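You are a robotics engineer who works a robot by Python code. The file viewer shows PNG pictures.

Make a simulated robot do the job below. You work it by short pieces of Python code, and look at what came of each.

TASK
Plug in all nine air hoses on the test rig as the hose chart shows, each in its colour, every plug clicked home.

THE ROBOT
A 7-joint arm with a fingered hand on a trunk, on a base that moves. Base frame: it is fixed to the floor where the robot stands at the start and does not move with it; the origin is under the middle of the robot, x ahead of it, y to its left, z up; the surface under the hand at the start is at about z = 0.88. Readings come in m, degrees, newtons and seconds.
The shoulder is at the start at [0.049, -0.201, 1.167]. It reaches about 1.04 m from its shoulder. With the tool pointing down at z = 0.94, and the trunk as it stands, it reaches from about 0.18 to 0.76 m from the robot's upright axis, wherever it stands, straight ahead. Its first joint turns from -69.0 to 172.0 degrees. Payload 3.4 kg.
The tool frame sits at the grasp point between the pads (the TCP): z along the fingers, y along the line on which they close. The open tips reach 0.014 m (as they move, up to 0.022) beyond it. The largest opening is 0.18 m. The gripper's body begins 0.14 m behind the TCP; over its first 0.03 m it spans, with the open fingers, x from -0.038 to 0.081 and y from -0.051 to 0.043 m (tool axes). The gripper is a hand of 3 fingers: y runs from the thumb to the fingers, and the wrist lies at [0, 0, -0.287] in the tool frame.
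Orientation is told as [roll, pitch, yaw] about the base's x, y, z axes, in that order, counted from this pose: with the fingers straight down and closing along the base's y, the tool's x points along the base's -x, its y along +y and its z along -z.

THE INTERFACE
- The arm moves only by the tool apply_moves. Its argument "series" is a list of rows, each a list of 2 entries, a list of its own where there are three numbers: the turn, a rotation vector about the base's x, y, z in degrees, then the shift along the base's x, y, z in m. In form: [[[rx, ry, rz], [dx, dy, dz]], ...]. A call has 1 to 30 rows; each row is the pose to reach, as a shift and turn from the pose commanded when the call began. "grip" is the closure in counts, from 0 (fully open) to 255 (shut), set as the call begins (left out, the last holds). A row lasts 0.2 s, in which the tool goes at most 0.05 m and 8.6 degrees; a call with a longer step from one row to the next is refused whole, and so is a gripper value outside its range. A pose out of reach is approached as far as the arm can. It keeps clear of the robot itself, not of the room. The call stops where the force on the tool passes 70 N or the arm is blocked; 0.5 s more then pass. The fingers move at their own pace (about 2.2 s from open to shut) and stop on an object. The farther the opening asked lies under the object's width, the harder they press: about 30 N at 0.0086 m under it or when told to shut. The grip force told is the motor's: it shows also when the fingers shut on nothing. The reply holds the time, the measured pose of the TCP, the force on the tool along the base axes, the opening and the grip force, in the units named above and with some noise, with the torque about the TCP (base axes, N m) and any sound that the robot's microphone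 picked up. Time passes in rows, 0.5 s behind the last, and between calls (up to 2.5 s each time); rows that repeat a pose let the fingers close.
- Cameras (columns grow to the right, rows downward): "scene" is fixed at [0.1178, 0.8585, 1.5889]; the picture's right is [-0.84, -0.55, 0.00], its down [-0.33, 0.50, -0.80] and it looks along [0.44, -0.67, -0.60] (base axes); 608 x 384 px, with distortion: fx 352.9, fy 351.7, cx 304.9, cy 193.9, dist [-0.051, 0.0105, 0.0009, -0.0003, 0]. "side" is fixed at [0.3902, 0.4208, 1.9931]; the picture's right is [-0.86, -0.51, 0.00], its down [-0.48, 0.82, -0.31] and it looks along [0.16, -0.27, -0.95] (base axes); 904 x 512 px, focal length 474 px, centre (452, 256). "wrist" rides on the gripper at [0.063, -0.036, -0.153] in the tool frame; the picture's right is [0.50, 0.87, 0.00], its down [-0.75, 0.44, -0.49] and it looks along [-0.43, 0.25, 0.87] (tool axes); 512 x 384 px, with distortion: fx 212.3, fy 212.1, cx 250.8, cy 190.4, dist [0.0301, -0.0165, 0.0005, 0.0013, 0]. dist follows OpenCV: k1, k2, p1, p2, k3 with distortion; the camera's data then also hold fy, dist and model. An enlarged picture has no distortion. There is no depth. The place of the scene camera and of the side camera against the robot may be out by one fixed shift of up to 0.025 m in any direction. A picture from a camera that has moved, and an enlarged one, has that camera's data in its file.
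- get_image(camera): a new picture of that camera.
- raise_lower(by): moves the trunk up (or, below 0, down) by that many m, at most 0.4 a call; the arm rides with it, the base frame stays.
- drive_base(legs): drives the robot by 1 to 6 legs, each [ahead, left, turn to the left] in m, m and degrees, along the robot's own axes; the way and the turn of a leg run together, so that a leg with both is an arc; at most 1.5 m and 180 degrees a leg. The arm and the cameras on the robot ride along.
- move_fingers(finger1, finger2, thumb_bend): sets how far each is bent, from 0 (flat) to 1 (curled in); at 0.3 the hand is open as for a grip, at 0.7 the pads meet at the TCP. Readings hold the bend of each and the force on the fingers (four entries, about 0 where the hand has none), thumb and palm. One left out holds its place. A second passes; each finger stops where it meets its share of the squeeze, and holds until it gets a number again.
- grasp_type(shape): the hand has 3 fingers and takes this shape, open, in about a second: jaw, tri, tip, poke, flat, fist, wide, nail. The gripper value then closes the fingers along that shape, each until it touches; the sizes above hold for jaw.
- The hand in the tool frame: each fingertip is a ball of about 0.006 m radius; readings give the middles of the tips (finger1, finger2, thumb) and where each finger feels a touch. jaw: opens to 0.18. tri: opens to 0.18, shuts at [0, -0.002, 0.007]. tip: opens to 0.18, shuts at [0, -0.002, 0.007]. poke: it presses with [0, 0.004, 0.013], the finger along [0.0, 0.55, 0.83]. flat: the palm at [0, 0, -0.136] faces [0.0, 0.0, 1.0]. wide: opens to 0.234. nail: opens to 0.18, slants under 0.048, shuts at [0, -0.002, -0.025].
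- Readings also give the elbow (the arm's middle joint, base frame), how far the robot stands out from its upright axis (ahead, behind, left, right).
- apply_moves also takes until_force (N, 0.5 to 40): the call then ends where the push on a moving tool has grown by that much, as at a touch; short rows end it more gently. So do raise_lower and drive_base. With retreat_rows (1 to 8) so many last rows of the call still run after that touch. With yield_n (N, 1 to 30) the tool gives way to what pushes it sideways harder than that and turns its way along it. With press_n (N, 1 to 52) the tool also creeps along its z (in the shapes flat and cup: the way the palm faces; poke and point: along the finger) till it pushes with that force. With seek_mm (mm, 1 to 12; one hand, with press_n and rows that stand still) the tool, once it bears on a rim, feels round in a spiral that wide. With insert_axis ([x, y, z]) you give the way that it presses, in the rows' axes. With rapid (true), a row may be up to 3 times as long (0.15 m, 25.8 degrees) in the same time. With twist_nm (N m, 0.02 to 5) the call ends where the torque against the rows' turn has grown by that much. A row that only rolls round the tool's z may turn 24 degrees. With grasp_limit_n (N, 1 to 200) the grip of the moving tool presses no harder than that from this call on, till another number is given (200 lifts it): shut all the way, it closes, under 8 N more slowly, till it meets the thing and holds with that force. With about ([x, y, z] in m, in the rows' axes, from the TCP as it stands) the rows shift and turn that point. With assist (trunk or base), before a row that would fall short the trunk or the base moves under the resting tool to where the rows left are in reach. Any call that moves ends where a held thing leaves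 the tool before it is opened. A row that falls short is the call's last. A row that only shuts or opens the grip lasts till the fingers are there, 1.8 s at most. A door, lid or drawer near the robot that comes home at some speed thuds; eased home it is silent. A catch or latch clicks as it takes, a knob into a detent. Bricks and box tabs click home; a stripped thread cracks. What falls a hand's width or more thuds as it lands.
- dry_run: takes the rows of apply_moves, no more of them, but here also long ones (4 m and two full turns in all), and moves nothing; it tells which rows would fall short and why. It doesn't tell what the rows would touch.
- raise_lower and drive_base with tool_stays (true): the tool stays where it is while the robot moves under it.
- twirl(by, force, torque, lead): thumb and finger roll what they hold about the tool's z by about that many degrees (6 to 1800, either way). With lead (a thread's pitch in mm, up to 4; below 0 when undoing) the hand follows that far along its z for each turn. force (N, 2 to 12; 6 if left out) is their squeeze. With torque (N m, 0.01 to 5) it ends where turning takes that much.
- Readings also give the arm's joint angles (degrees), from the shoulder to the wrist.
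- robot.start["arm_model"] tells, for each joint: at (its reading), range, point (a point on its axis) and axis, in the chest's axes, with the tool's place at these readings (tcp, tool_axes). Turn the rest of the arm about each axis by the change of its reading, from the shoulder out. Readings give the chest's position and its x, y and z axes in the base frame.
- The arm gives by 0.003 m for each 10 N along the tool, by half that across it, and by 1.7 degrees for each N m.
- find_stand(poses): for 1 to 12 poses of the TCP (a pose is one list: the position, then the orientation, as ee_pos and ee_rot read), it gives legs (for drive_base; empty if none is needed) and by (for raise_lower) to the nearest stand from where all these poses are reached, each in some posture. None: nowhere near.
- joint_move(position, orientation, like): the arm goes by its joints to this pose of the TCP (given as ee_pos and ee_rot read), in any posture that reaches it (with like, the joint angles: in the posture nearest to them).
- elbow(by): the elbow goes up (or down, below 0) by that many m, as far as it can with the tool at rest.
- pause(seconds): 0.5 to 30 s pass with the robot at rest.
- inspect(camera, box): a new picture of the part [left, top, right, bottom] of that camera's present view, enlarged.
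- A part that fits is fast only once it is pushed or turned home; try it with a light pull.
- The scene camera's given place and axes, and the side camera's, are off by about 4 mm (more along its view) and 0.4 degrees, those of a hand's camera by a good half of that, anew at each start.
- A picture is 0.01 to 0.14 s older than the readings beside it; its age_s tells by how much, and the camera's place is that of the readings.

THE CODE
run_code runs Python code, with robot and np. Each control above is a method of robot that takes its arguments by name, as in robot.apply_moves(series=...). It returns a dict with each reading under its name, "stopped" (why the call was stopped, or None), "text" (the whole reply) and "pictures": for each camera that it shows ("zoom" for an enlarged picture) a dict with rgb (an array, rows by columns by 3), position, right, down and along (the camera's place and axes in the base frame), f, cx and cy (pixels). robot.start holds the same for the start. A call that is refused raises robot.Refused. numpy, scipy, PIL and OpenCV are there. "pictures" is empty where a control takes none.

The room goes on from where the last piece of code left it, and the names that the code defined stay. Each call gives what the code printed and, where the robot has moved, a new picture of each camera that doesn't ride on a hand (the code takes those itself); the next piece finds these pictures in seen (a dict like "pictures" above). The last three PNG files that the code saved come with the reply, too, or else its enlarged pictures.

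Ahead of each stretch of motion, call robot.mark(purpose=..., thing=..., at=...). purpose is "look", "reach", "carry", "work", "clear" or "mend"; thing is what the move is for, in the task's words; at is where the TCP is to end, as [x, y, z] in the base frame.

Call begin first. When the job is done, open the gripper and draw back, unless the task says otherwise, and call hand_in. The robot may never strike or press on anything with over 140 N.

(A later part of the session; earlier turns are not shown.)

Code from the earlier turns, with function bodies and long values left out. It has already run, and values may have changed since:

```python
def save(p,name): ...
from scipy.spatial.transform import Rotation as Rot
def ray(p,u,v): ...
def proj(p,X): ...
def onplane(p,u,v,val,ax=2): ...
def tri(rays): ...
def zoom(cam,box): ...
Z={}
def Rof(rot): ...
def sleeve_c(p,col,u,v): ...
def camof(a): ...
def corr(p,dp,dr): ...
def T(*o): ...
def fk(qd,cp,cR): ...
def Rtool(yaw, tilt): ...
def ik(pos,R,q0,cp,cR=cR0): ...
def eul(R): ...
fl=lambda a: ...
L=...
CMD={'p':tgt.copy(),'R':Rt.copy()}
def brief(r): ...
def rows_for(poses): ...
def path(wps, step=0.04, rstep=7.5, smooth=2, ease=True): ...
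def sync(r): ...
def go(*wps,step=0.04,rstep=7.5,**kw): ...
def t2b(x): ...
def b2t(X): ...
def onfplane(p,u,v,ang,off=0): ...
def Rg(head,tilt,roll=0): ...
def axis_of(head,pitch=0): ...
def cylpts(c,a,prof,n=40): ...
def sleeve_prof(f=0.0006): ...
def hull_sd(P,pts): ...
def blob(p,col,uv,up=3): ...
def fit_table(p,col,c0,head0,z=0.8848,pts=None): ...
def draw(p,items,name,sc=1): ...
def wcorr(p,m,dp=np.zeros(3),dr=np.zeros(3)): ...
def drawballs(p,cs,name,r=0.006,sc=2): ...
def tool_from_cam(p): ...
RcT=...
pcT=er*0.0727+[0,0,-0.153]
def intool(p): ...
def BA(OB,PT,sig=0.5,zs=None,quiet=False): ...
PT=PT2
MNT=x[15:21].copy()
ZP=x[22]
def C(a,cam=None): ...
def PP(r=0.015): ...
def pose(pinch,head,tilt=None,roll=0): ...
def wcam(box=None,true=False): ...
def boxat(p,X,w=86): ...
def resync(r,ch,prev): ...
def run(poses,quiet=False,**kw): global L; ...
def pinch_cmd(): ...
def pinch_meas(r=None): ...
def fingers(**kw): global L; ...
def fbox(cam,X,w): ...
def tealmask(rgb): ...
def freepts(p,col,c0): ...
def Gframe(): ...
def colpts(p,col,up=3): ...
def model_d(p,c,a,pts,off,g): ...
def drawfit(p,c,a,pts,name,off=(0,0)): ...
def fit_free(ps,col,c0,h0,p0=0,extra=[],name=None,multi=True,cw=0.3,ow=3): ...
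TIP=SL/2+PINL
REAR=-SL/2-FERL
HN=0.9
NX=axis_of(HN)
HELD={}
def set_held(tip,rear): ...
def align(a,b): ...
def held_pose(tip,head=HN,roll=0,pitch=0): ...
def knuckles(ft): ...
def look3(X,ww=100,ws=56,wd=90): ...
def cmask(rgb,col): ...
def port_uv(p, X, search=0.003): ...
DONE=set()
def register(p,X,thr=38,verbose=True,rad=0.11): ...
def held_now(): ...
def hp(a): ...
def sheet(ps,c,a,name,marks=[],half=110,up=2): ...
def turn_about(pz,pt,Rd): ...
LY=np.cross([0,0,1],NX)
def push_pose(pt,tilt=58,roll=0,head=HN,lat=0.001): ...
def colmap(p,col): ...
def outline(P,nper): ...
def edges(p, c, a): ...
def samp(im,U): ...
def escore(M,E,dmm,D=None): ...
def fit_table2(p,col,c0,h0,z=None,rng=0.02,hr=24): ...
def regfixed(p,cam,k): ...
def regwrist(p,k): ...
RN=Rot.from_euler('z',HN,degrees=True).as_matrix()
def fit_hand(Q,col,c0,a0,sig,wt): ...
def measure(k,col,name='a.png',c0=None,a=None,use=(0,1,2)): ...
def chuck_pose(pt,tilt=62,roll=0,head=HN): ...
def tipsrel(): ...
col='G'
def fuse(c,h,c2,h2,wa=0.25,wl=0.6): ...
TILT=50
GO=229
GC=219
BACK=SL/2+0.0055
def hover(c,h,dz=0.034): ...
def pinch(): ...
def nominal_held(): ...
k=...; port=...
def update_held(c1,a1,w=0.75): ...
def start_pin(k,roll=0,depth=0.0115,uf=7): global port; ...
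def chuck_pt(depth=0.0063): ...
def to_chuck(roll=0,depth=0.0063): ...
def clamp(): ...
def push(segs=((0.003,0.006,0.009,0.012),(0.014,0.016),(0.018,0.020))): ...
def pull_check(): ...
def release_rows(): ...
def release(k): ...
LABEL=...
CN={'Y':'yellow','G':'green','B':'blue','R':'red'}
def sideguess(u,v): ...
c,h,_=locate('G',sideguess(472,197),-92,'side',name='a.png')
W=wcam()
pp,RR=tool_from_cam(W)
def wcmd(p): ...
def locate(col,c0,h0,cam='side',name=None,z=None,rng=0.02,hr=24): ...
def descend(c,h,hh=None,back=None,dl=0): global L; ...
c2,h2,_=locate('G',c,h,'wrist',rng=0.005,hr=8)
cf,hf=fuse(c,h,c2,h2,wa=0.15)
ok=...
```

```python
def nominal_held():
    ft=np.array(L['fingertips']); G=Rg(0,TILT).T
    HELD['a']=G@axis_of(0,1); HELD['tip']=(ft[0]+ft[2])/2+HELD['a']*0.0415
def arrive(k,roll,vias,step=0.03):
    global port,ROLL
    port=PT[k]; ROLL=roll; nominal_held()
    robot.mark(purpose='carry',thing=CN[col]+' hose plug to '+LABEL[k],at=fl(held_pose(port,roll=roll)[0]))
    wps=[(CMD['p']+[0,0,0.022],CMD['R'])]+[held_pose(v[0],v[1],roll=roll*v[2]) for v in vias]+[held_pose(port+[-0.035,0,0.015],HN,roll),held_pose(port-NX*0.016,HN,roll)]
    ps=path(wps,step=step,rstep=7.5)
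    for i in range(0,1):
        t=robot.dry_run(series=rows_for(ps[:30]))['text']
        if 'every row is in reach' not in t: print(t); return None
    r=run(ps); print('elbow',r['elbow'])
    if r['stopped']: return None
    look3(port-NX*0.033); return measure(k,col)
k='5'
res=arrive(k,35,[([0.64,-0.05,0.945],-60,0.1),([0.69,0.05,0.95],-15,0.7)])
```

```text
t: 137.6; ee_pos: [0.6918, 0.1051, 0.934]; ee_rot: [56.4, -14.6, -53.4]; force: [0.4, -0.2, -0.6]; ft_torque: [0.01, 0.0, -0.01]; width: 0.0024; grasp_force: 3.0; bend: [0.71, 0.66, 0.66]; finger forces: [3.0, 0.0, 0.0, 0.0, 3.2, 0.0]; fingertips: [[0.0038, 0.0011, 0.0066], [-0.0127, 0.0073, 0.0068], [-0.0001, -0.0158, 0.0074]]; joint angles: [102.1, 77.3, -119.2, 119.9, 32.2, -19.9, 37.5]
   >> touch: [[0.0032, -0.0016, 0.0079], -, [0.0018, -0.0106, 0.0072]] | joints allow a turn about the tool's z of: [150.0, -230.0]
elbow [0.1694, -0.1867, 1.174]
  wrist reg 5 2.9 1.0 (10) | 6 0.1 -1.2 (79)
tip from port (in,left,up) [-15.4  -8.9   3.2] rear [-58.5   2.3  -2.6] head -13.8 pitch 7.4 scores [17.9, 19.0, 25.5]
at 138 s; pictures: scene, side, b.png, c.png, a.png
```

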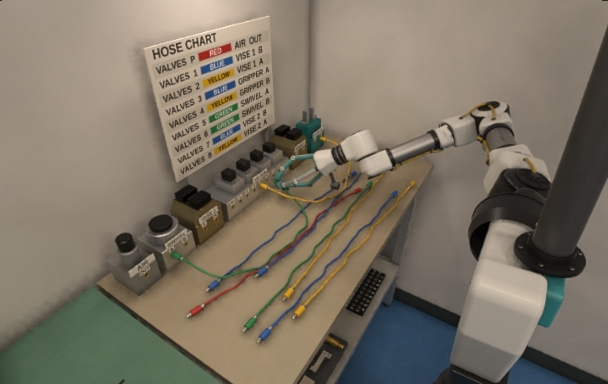

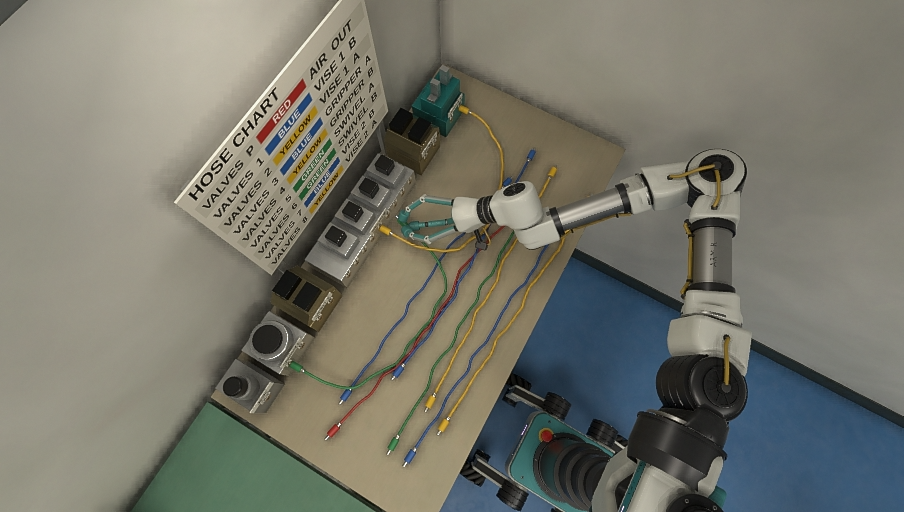

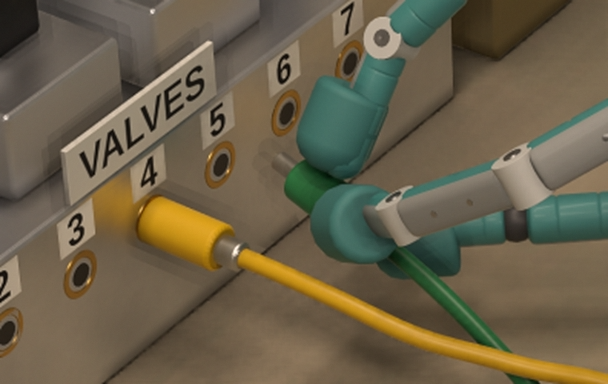

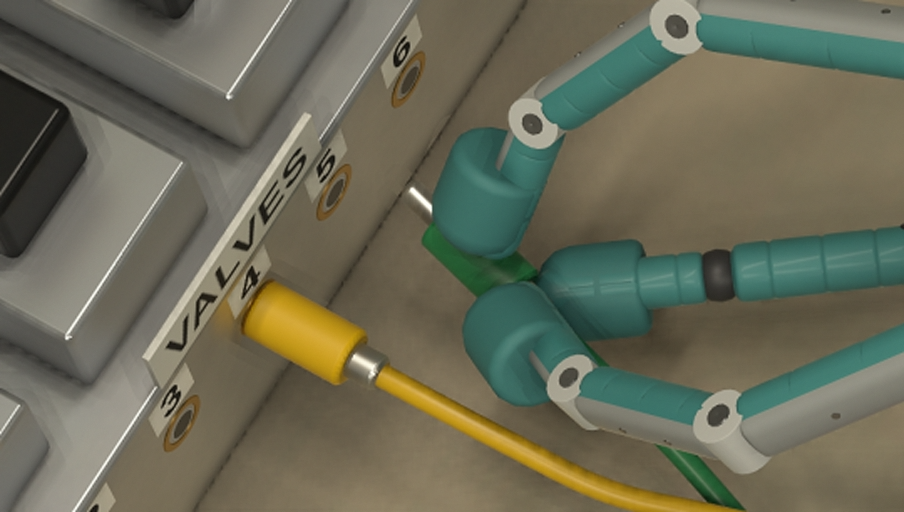

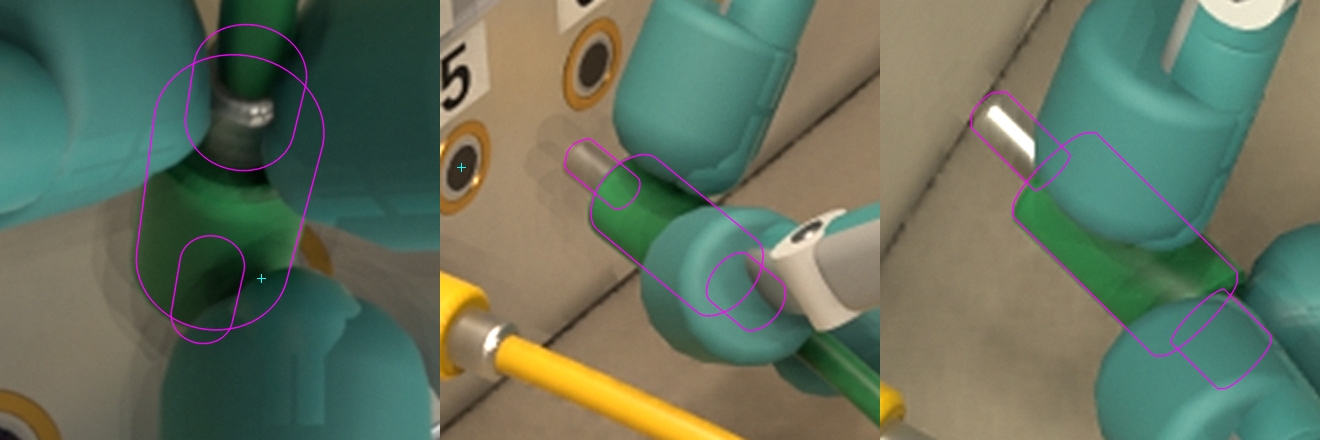

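```python
c1,a1,Q=res; set_held(c1+a1*TIP,c1+a1*REAR)
def clear_report(pz):
    K=(pz[0]+knuckles(L['fingertips'])@pz[1].T-port)@RN*1000
    print('finger2 ball,K2,K1',np.round(K[1,:3]).tolist(),' f1',np.round(K[0,:3]).tolist(),' thumb',np.round(K[2,:3]).tolist())
clear_report(held_pose(port+NX*0.009,roll=ROLL))
r=go(held_pose(port-NX*0.009,roll=ROLL),step=0.006,rstep=4)
look3(port-NX*0.03); c1,a1,Q=measure(k,col)
```

```text
len 44.9 head -13.8 pitch 7.4 | in hand: tip [42.6 -9.5  9.9] skew -7.9 nose 15.5
finger2 ball,K2,K1 [[-18.0, -4.0, 15.0], [-9.0, -25.0, 47.0], [-24.0, -57.0, 87.0]]  f1 [[-32.0, 3.0, 8.0], [-62.0, 15.0, 31.0], [-102.0, 4.0, 69.0]]  thumb [[-34.0, -9.0, -5.0], [-57.0, -40.0, -9.0], [-90.0, -76.0, 10.0]]
t: 139.6; ee_pos: [0.7002, 0.1031, 0.9352]; ee_rot: [50.7, -9.2, -37.2]; force: [0.5, 0.2, -0.6]; ft_torque: [-0.05, -0.03, 0.02]; width: 0.0019; grasp_force: 2.2; bend: [0.71, 0.66, 0.66]; finger forces: [2.8, 0.1, 0.1, 0.1, 3.1, 0.0]; fingertips: [[0.0038, 0.0011, 0.0066], [-0.0127, 0.0073, 0.0068], [-0.0001, -0.0158, 0.0074]]; joint angles: [118.0, 71.2, -122.2, 109.3, 108.4, -27.7, -31.3]
   >> touch: [[0.0023, -0.0031, 0.0085], -, [0.0023, -0.0108, 0.008]] | joints allow a turn about the tool's z of: [220.0, -140.0]
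  wrist reg 5 -3.7 -3.5 (8) | 6 -1.1 0.6 (81)
tip from port (in,left,up) [-7.7 -4.5  0.9] rear [-52.3   0.3  -1.5] head -5.3 pitch 3.1 scores [20.5, 21.0, 23.3]
at 140 s; pictures: scene, side, b.png, c.png, a.png
```

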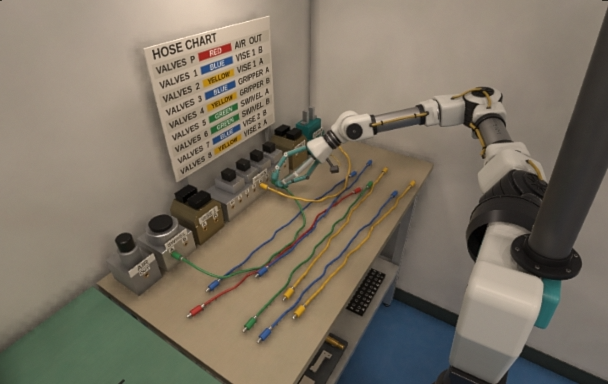

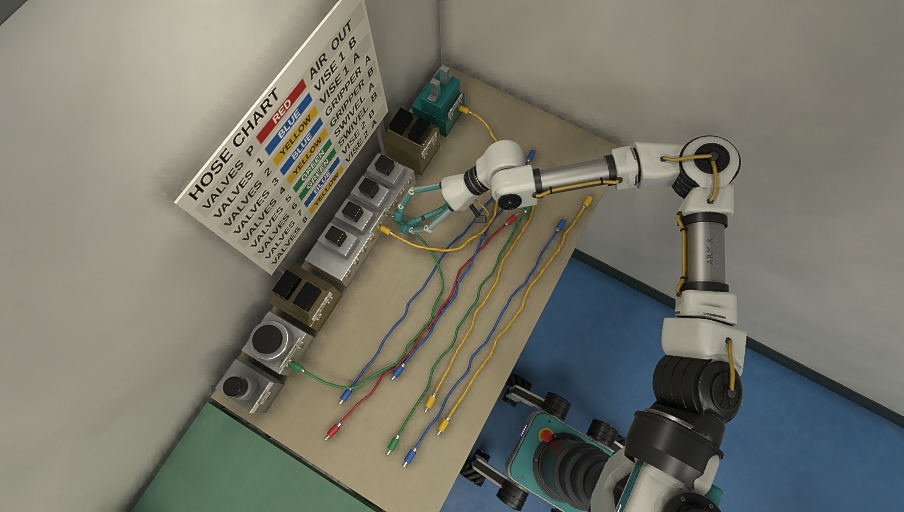

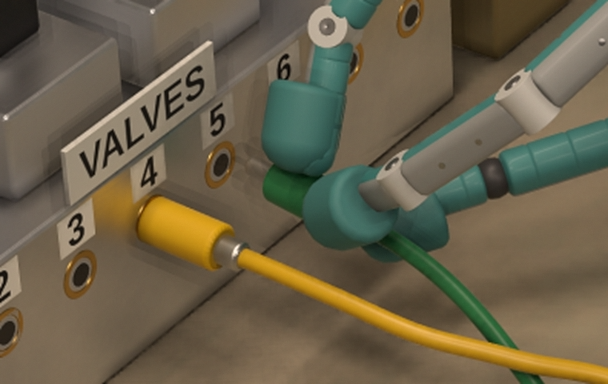

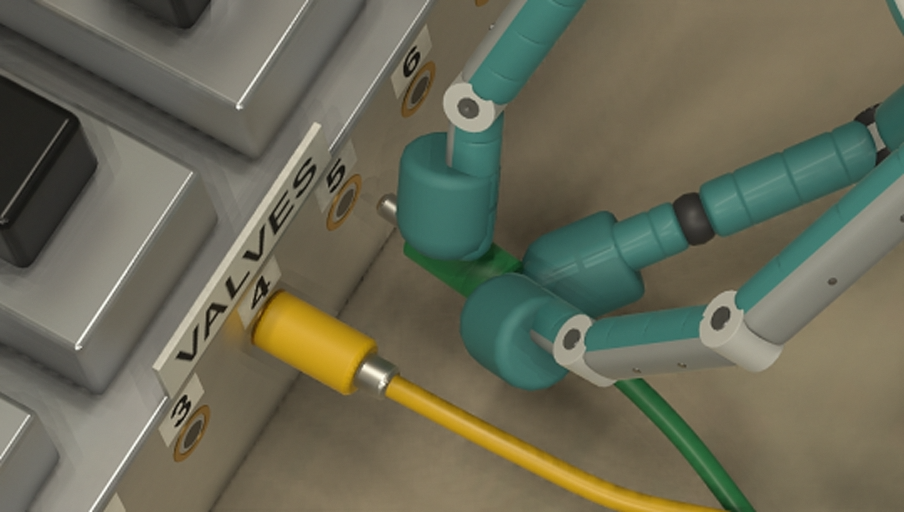

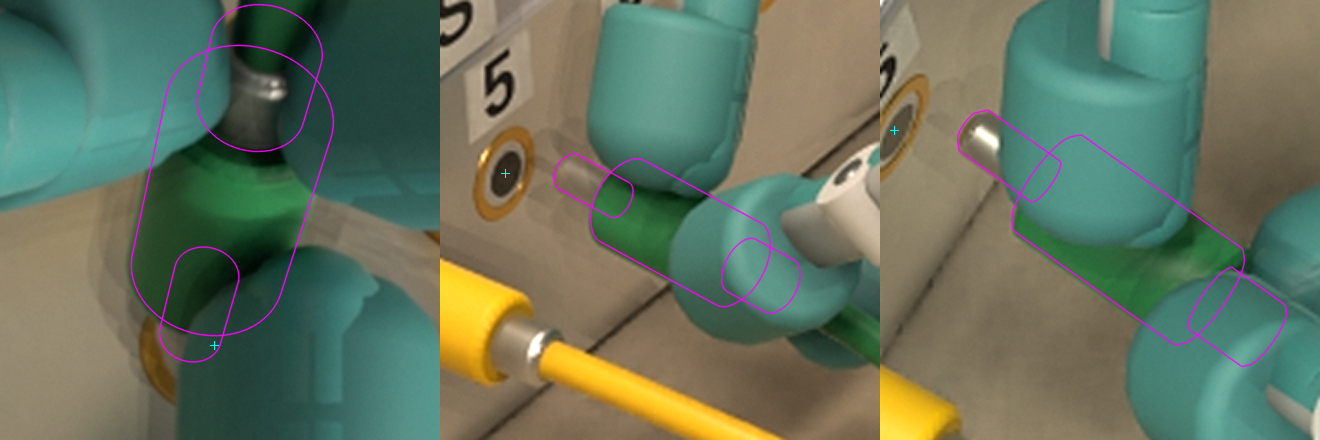

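```python
look3(port-NX*0.03)
c1,a1,Q=measure(k,col,c0=c1,a=a1)
print(L['text'])
```

```text
wrist reg 5 -3.6 -3.4 (8) | 6 -1.1 0.6 (81)
tip from port (in,left,up) [-7.7 -4.5  1. ] rear [-52.3   0.4  -1.5] head -5.4 pitch 3.1 scores [20.6, 21.0, 23.3]
t: 139.6
ee_pos: [0.7002, 0.1031, 0.9352]
ee_rot: [50.7, -9.2, -37.2]
force: [0.5, 0.2, -0.6]
ft_torque: [-0.05, -0.03, 0.02]
width: 0.0019
grasp_force: 2.2
shape: fingers
bend: [0.71, 0.66, 0.66]
finger forces: [2.8, 0.1, 0.1, 0.1, 3.1, 0.0]
fingertips: [[0.0038, 0.0011, 0.0066], [-0.0127, 0.0073, 0.0068], [-0.0001, -0.0158, 0.0074]]
touch: [[0.0023, -0.0031, 0.0085], -, [0.0023, -0.0108, 0.008]]
joint angles: [118.0, 71.2, -122.2, 109.3, 108.4, -27.7, -31.3]
elbow: [0.2023, -0.1767, 1.2132]
joints allow a turn about the tool's z of: [220.0, -140.0]
trunk travel left (down, up): [-0.279, 0.263]
robot x, y, heading: [0.0099, 0.3806, 0.2]
stands out: [0.723, 0.259, 0.246, 0.642]
chest position: [0.0411, 0.3747, 1.1703]
chest axes: [[0.9953, 0.0058, -0.0971], [-0.0053, 1.0, 0.0059], [0.0972, -0.0053, 0.9953]]
at 140 s; pictures: b.png, c.png, a.png
```

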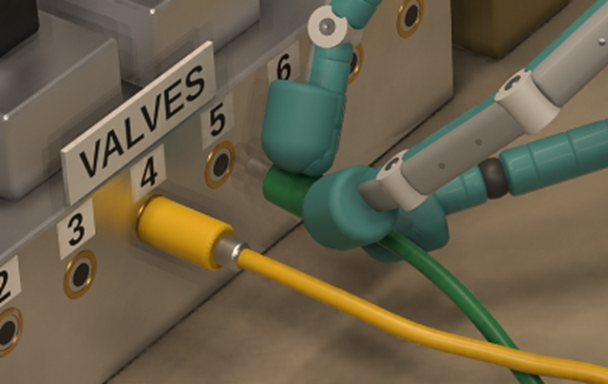

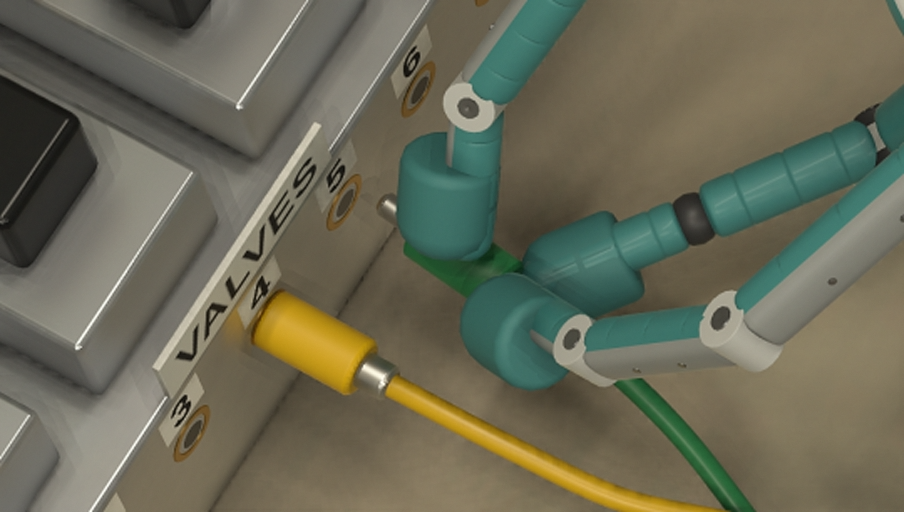

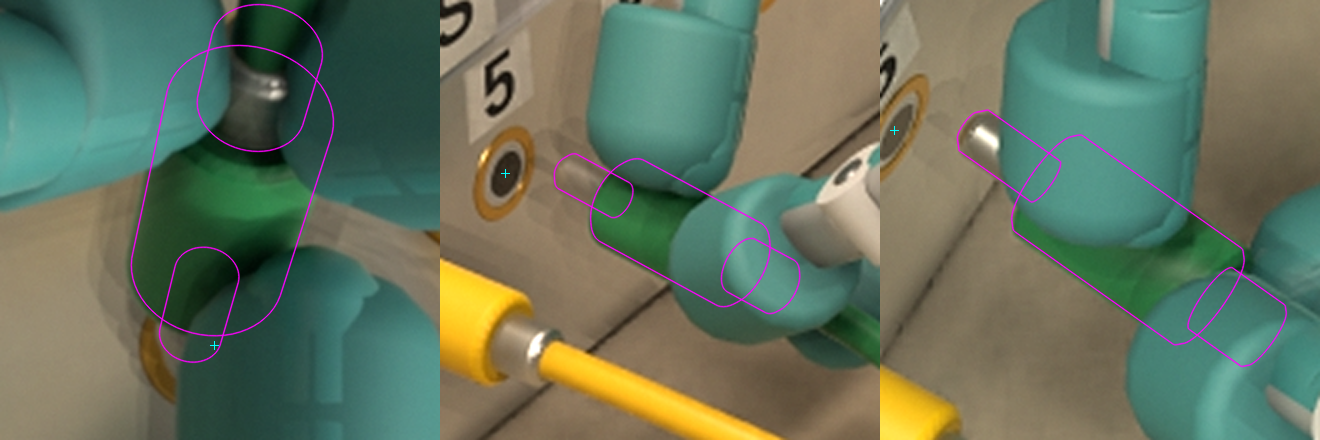

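```python
set_held(c1+a1*TIP,c1+a1*REAR)
tip,a=held_now()
R_=CMD['R'].copy()
def tp(d,l=0,u=0,R=None):
    R=R_ if R is None else R
    return (port+NX*d+LY*l+np.array([0,0,u])-R@HELD['tip'],R)
for d,l,u in [(-0.003,0,0),(0.002,0,0),(0.0095,-0.0035,0.001)]:
    clear_report(tp(d,l,u))
print(fl(CMD['p']), (tp(-0.003)[0]-CMD['p'])*1000)
```

```text
len 44.9 head -5.4 pitch 3.1 | in hand: tip [ 42.6 -12.7  13.4] skew -11.6 nose 21.5
finger2 ball,K2,K1 [[-31.0, 1.0, 14.0], [-23.0, -21.0, 46.0], [-37.0, -52.0, 86.0]]  f1 [[-46.0, 7.0, 7.0], [-75.0, 20.0, 30.0], [-115.0, 8.0, 68.0]]  thumb [[-47.0, -4.0, -6.0], [-71.0, -35.0, -10.0], [-103.0, -72.0, 9.0]]
finger2 ball,K2,K1 [[-26.0, 1.0, 14.0], [-18.0, -21.0, 46.0], [-32.0, -52.0, 86.0]]  f1 [[-41.0, 7.0, 7.0], [-70.0, 20.0, 30.0], [-110.0, 8.0, 68.0]]  thumb [[-42.0, -4.0, -6.0], [-66.0, -35.0, -10.0], [-98.0, -72.0, 9.0]]
finger2 ball,K2,K1 [[-18.0, -3.0, 15.0], [-10.0, -24.0, 47.0], [-25.0, -56.0, 87.0]]  f1 [[-33.0, 4.0, 8.0], [-63.0, 16.0, 31.0], [-103.0, 5.0, 69.0]]  thumb [[-35.0, -8.0, -5.0], [-58.0, -39.0, -9.0], [-91.0, -75.0, 10.0]]
[0.6989892236059285, 0.10304565929018314, 0.9369818310228365] [ 4.6205  4.6135 -0.9534]
at 140 s; pictures: none, as the robot has not moved
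```

```python
robot.mark(purpose='work',thing='green hose plug into '+LABEL[k],at=fl(tp(0.0105,-0.0035,0.001)[0]))
r=run([tp(-0.006,0),tp(-0.003,0.0003),tp(0.0005,0.0003),tp(0.004,-0.001,0.0003),tp(0.0075,-0.0025,0.0007),tp(0.0105,-0.0035,0.001)],until_force=7); tipsrel()
look3(port-NX*0.02,ws=50,wd=80)
c1,a1,Q=measure(k,col,c0=port+NX*(0.004-TIP),a=axis_of(HN-2,2))
```

```text
t: 141.2; ee_pos: [0.7156, 0.1049, 0.9356]; ee_rot: [50.4, -9.0, -37.2]; force: [-5.5, 0.2, 0.4]; ft_torque: [0.01, 0.07, 0.06]; width: 0.0005; grasp_force: 4.3; bend: [0.71, 0.66, 0.66]; finger forces: [3.7, 0.0, 0.0, 0.1, 4.7, 0.1]; fingertips: [[0.0046, -0.0001, 0.0064], [-0.0127, 0.0073, 0.0068], [-0.0001, -0.0158, 0.0074]]; joint angles: [116.1, 68.8, -120.0, 105.9, 111.2, -28.4, -33.5]
   >> touch: [[0.0026, -0.0018, 0.0085], -, [0.0004, -0.0118, 0.0093]] | joints allow a turn about the tool's z of: [230.0, -140.0]
tips [[-34.8, 3.9, 5.8], [-18.9, -2.1, 13.9], [-35.3, -7.4, -6.1]] lag [-1.6  0.5 -1.4]
  wrist reg 5 -0.6 0.1 (10) | 6 0.3 -0.1 (81)
tip from port (in,left,up) [ 5.3 -0.2  0.6] rear [-39.4   2.5  -2.6] head -2.5 pitch 4.1 scores [16.8, 29.2, 23.9]
at 141 s; pictures: scene, side, b.png, c.png, a.png
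```

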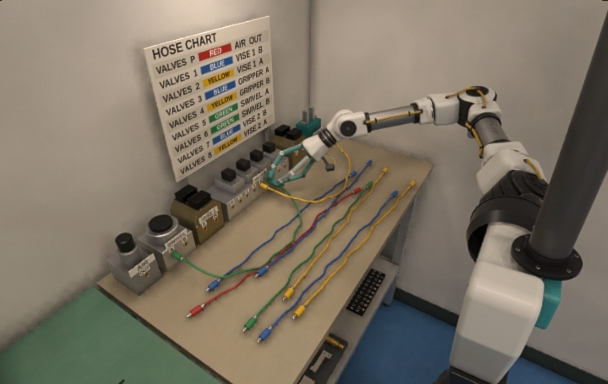

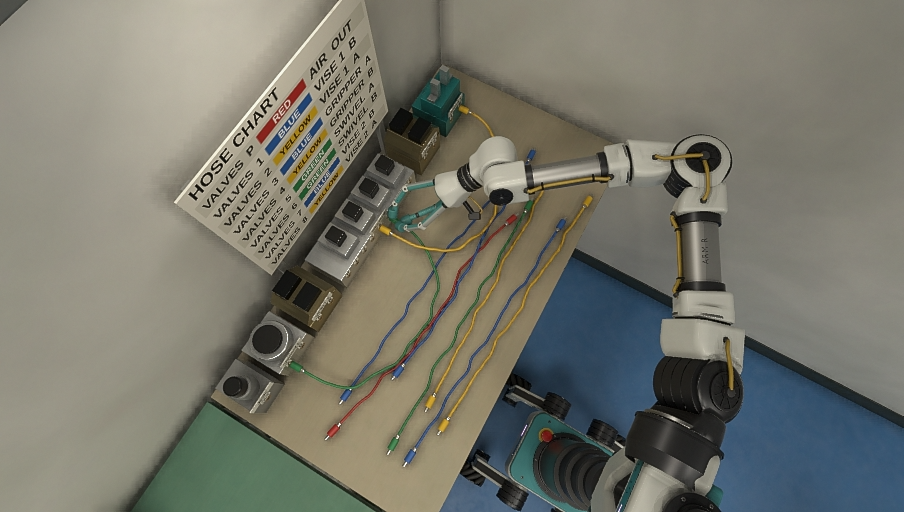

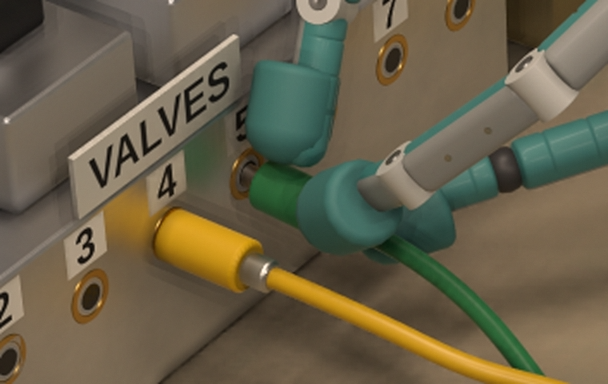

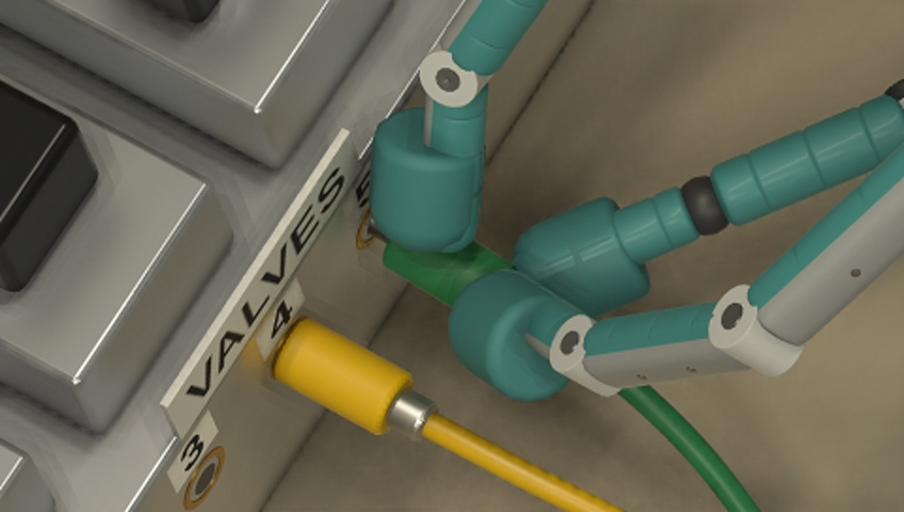

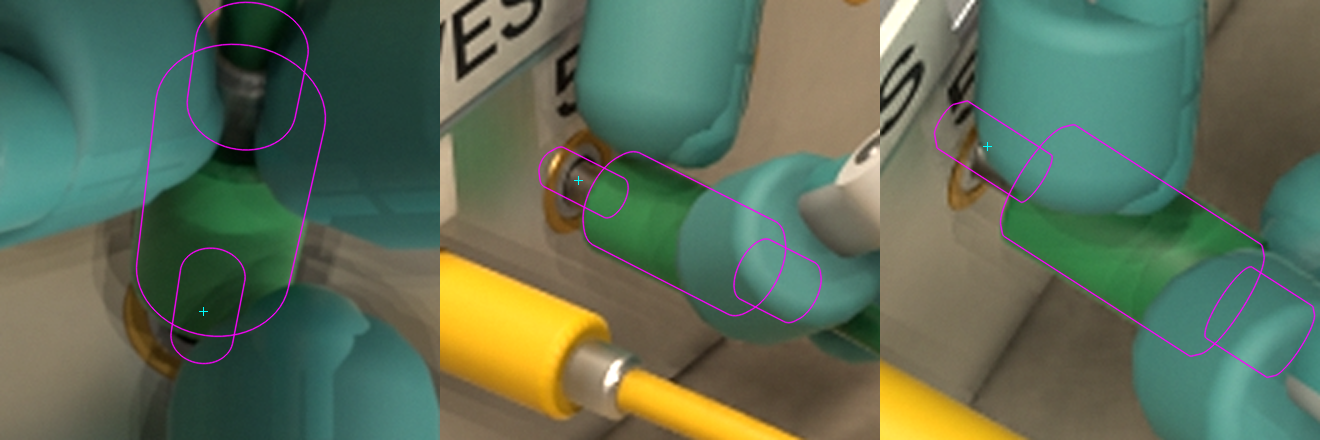

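```python
c1,a1,Q=to_chuck(roll=35,depth=0.0058)
```

```text
t: 142.9; ee_pos: [0.7207, 0.1062, 0.928]; ee_rot: [68.2, -21.0, -66.1]; force: [0.5, 1.1, -0.6]; ft_torque: [0.03, -0.02, 0.0]; width: 0.022; grasp_force: 0.1; bend: [0.67, 0.65, 0.65]; finger forces: [1.3, 0.0, 0.0, 0.0, 0.0, 0.0]; fingertips: [[0.0127, 0.004, 0.0073], [-0.0166, 0.009, 0.0067], [-0.0005, -0.0175, 0.0064]]; joint angles: [66.0, 73.8, -88.6, 113.6, -15.3, -26.1, 73.5]
   >> touch: [[0.009, 0.0026, 0.0061], -, -] | joints allow a turn about the tool's z of: [240.0, -280.0]
tips [[-26.8, 13.4, -0.6], [-15.6, -9.7, 14.4], [-27.3, -7.9, -14.2]] lag [ 0.1  0.6 -0.4]
  wrist reg 5 1.6 1.3 (18) | 6 -0.7 -1.9 (75)
tip from port (in,left,up) [5.2 0.2 0.8] rear [-39.4   0.8  -4. ] head 0.1 pitch 6.0 scores [37.4, 40.7, 39.5]
at 143 s; pictures: scene, side, b.png, c.png, a.png
```

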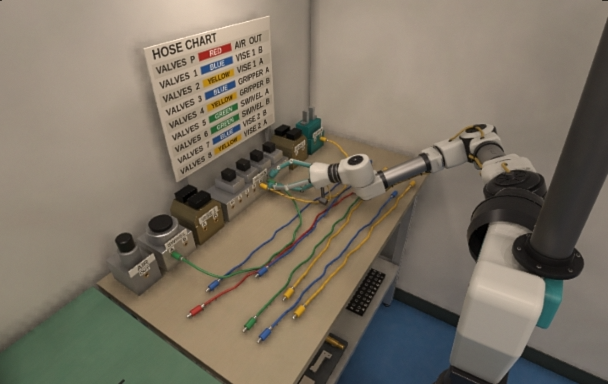

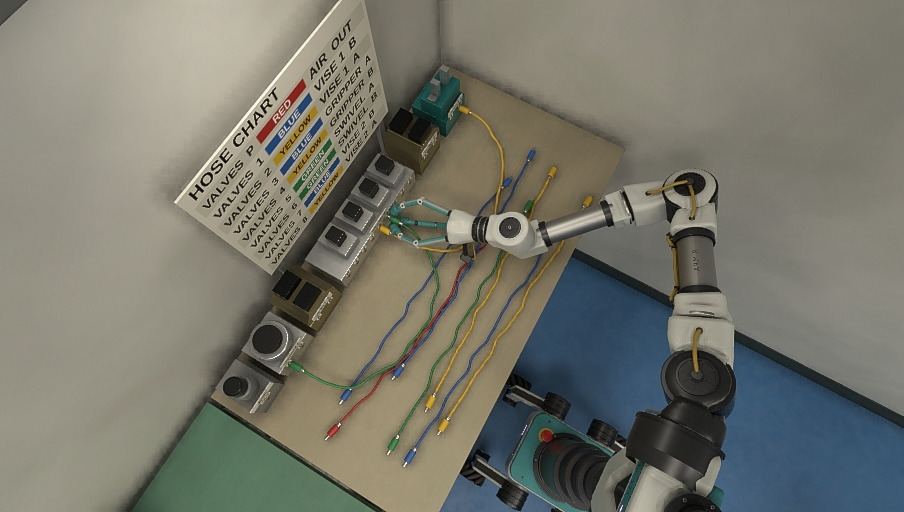

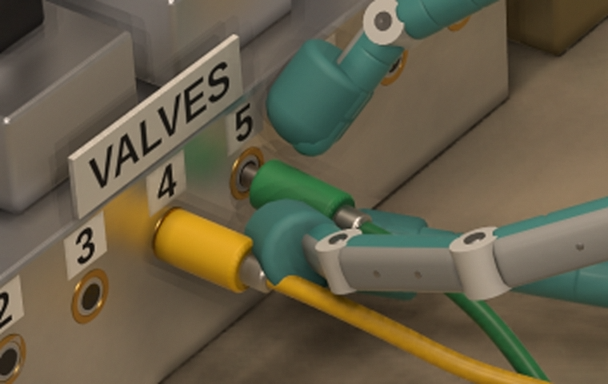

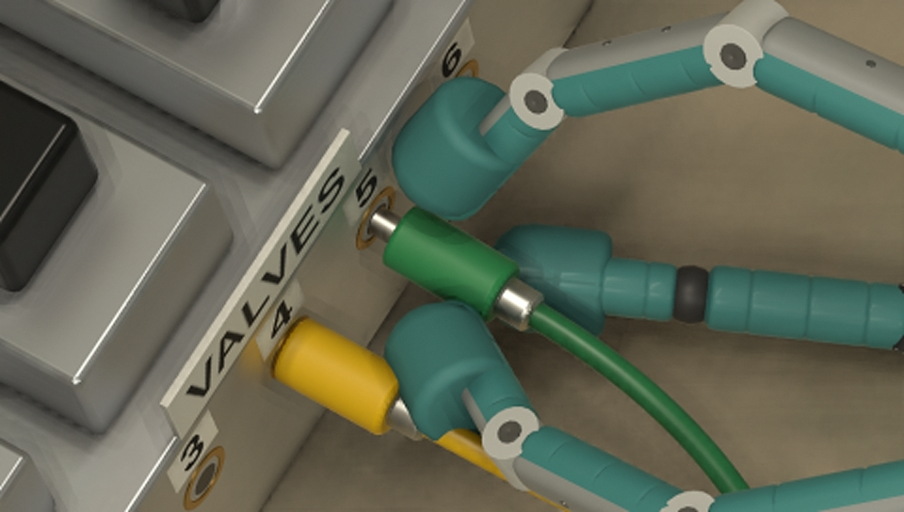

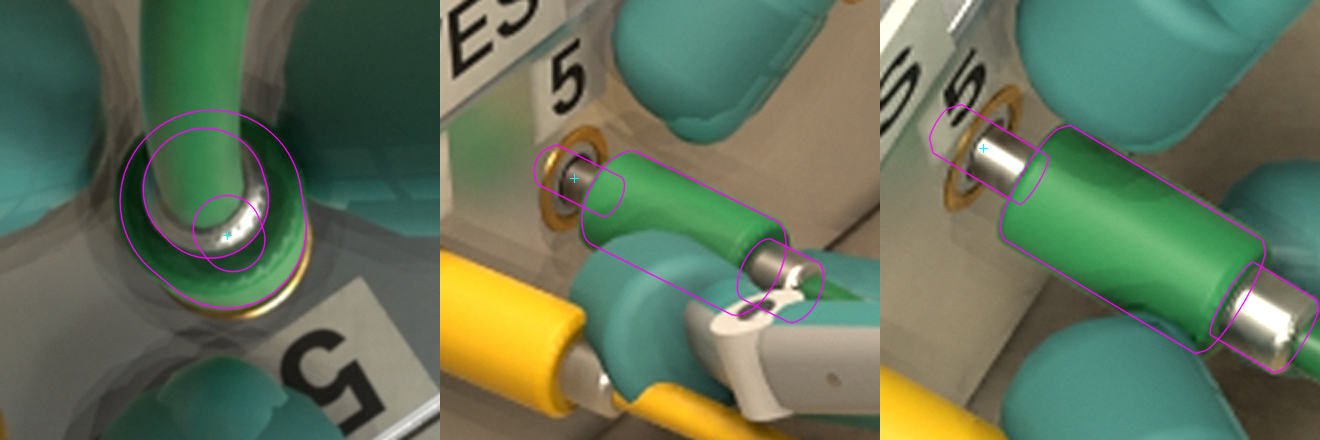

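```python
print('cam',CMD['p']+CMD['R']@np.array([0.063,-0.036,-0.153]))
ok=clamp()
print(ok)
if ok:
    sn=push(); print('snap',sn)
    if sn:
        hold=pull_check(); print('holds',hold)
look3(port-NX*0.02,ws=50,wd=80)
```

```text
cam [0.5513 0.1038 0.9277]
t: 144.3; ee_pos: [0.7211, 0.1042, 0.9297]; ee_rot: [68.5, -21.1, -66.3]; force: [1.6, -2.5, 2.3]; ft_torque: [-0.01, -0.13, -0.06]; width: 0.0145; grasp_force: 30.1; bend: [0.68, 0.69, 0.67]; finger forces: [26.5, 26.2, 0.1, 0.1, 28.3, 0.0]; fingertips: [[0.0089, 0.0078, 0.0066], [-0.0078, 0.0065, 0.0055], [-0.0001, -0.0088, 0.0053]]; joint angles: [66.0, 73.8, -88.4, 113.5, -15.7, -26.1, 73.7]
   >> mean force: [0.33, -0.14, 0.73] | touch: [[0.0078, 0.0063, 0.0055], [-0.0066, 0.0054, 0.0104], [0.0014, -0.0066, 0.0048]] | joints allow a turn about the tool's z of: [240.0, -280.0]
tips [[-24.8, 9.7, 6.0], [-20.1, -5.5, 11.3], [-26.2, -5.9, -4.7]] lag [ 0.5 -1.4  1.3]
True
t: 145.6; ee_pos: [0.7288, 0.1042, 0.9303]; ee_rot: [68.4, -21.1, -66.3]; force: [-10.2, -4.7, 3.6]; ft_torque: [-0.01, -0.11, -0.09]; width: 0.0153; grasp_force: 30.1; bend: [0.68, 0.69, 0.67]; finger forces: [28.8, 27.7, 0.1, 0.0, 31.0, 0.1]; fingertips: [[0.0106, 0.0067, 0.0055], [-0.0068, 0.005, 0.005], [-0.0005, -0.0101, 0.0058]]; joint angles: [66.7, 72.7, -88.6, 112.3, -14.2, -25.9, 72.5]
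   >> touch: [[0.0092, 0.0054, 0.006], [-0.0051, 0.0041, 0.01], [0.0006, -0.0082, 0.0053]] | joints allow a turn about the tool's z of: [240.0, -290.0] | heard: snap
tips [[-19.0, 10.3, 5.4], [-13.5, -5.6, 10.4], [-18.2, -6.8, -5.3]] lag [-3.8 -1.6  1.9]
snap True
pull 8.6 N, hand back 0.9 mm []
holds True
at 147 s; pictures: scene, side, a.png, b.png, c.png
```

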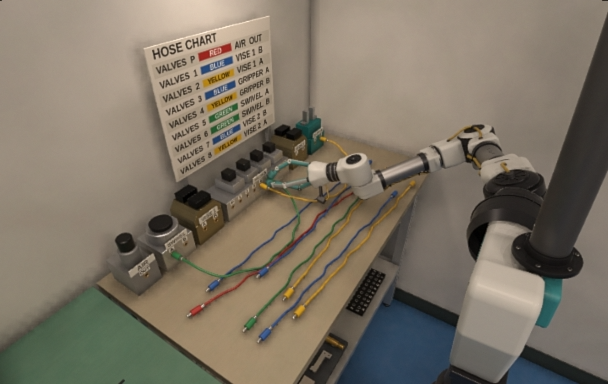

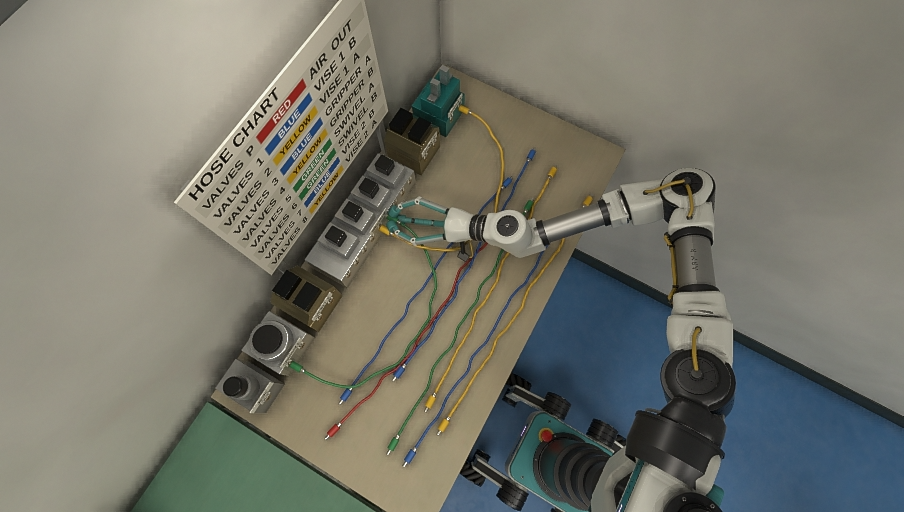

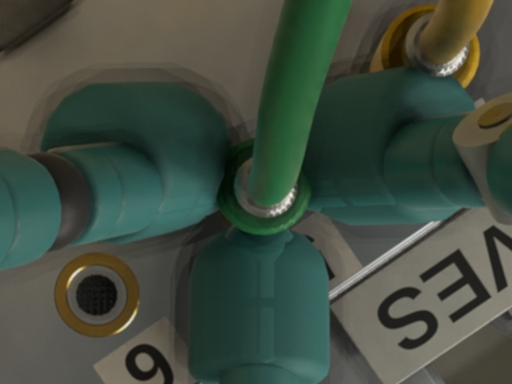

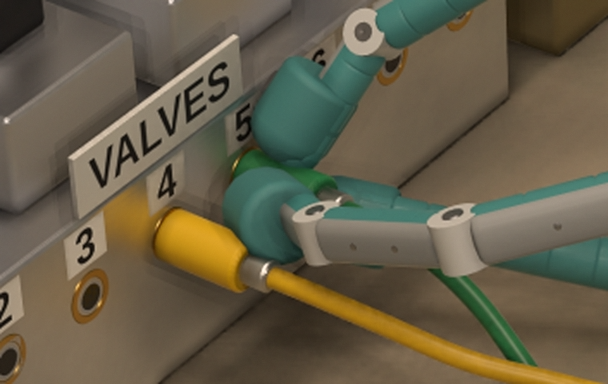

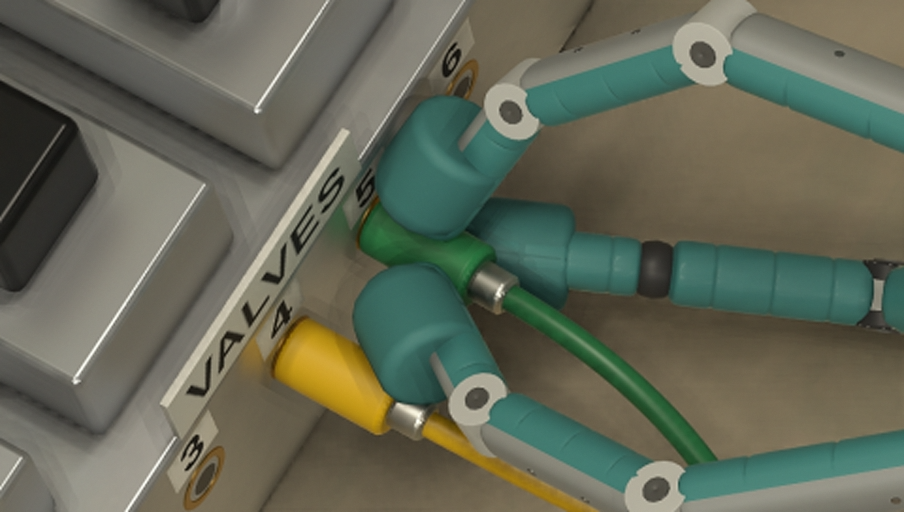

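```python
save(zoom('side',[440,130,620,232]),'a.png')
save(zoom('side',[300,340,480,442]),'b.png')
save(zoom('side',[360,215,560,328]),'c.png')
```

```text
at 147 s; pictures: a.png, b.png, c.png
```

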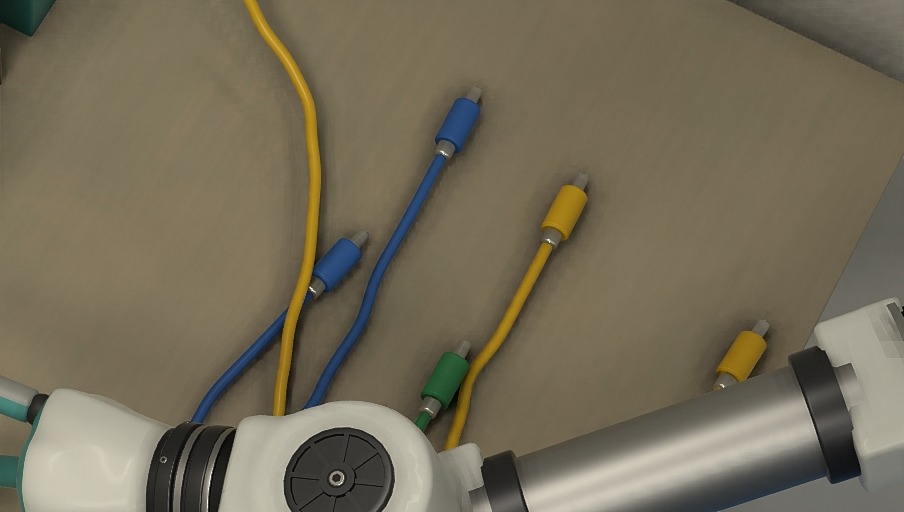

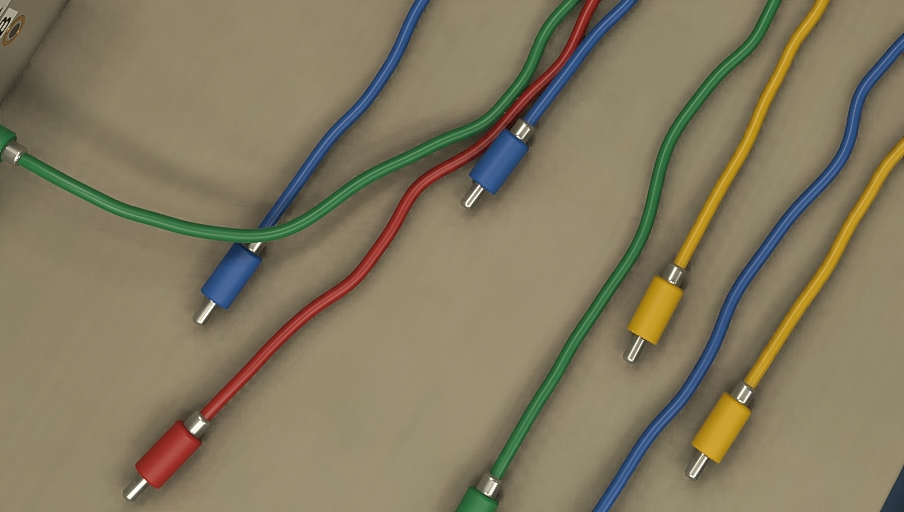

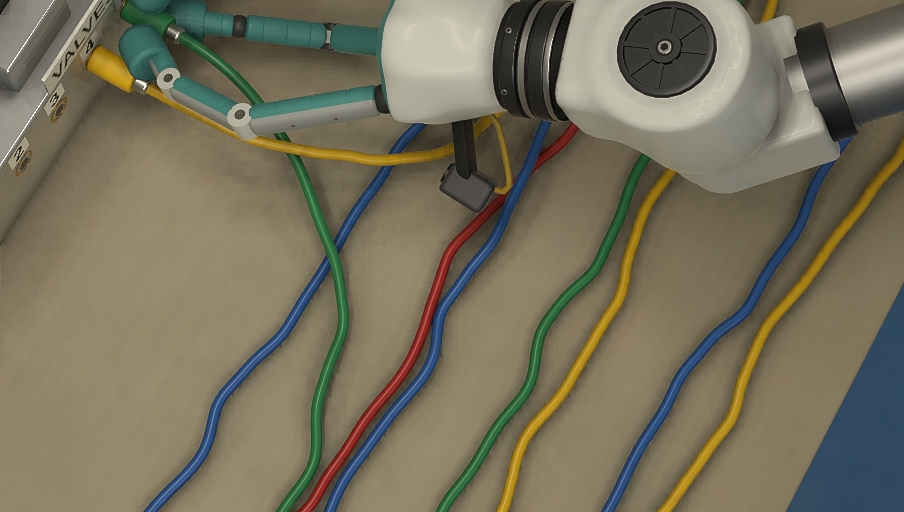

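```python
def segd(P,Q_,A,B,n=25):
    X=P+(Q_-P)*np.linspace(0,1,n)[:,None]; d=B-A; t=np.clip((X-A)@d/(d@d),0,1)
    return np.linalg.norm(X-(A+t[:,None]*d),axis=1).min()
def nb_clear(pz,ft):
    K=(pz[0]+knuckles(ft)@pz[1].T-port)@RN*1000; out=[]
    for s in (34,-34):
        rigid=99; hose=99
        for f in K:
            for i,rr in ((0,7),(1,8)):
                rigid=min(rigid,segd(f[i],f[i+1],np.array([0,s,0.]),np.array([-25,s,0.]))-7-rr,segd(f[i],f[i+1],np.array([-25,s,0.]),np.array([-33,s,0.]))-4.5-rr)
                hose=min(hose,segd(f[i],f[i+1],np.array([-33,s,0.]),np.array([-100,s,-10.]))-3-rr)
        out.append((round(rigid),round(hose)))
    return out
ftp=[[0.008,0.004,0.0066],[-0.0127,0.0073,0.0068],[0,-0.010,0.007]]
Hs=dict(HELD); G=Rg(0,TILT).T; HELD['a']=G@axis_of(0,1); HELD['tip']=(np.array(ftp[0])+ftp[2])/2+HELD['a']*0.0415
for roll in (0,10,20,35):
    print('pinch roll',roll,nb_clear(held_pose(port+NX*0.007,roll=roll),ftp))
ftc=[[0.0106,0.0061,0.0055],[-0.0068,0.005,0.005],[0,-0.0101,0.0058]]
fto=[[0.0152,0.0088,0.007],[-0.0152,0.0088,0.007],[0,-0.0175,0.007]]
for roll in (0,10,20,35,45):
    print('chuck roll',roll,nb_clear(chuck_pose(chuck_pt(0.0117),65,roll),ftc),nb_clear(chuck_pose(chuck_pt(0.0117),65,roll),fto))
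HELD.update(Hs)
X=sideguess(503,190); print(X); save(zoom('scene',fbox('scene',X,70)),'a.png')
X=sideguess(350,390); print(X); save(zoom('scene',fbox('scene',X,90)),'b.png')
```

```text
pinch roll 0 [(9, -1), (9, -1)]
pinch roll 10 [(10, 4), (9, -7)]
pinch roll 20 [(12, 9), (10, -10)]
pinch roll 35 [(15, 15), (12, -4)]
chuck roll 0 [(0, -8), (0, -9)] [(-1, -4), (-1, -4)]
chuck roll 10 [(-2, -8), (4, -6)] [(-4, -10), (4, -1)]
chuck roll 20 [(-1, -2), (8, -2)] [(-4, -5), (8, 2)]
chuck roll 35 [(4, 5), (13, 5)] [(0, 2), (14, 8)]
chuck roll 45 [(7, 9), (12, 10)] [(3, 7), (11, 12)]
[ 0.5498 -0.1107  0.8878]
[0.6083 0.492  0.8878]
at 147 s; pictures: a.png, b.png
```

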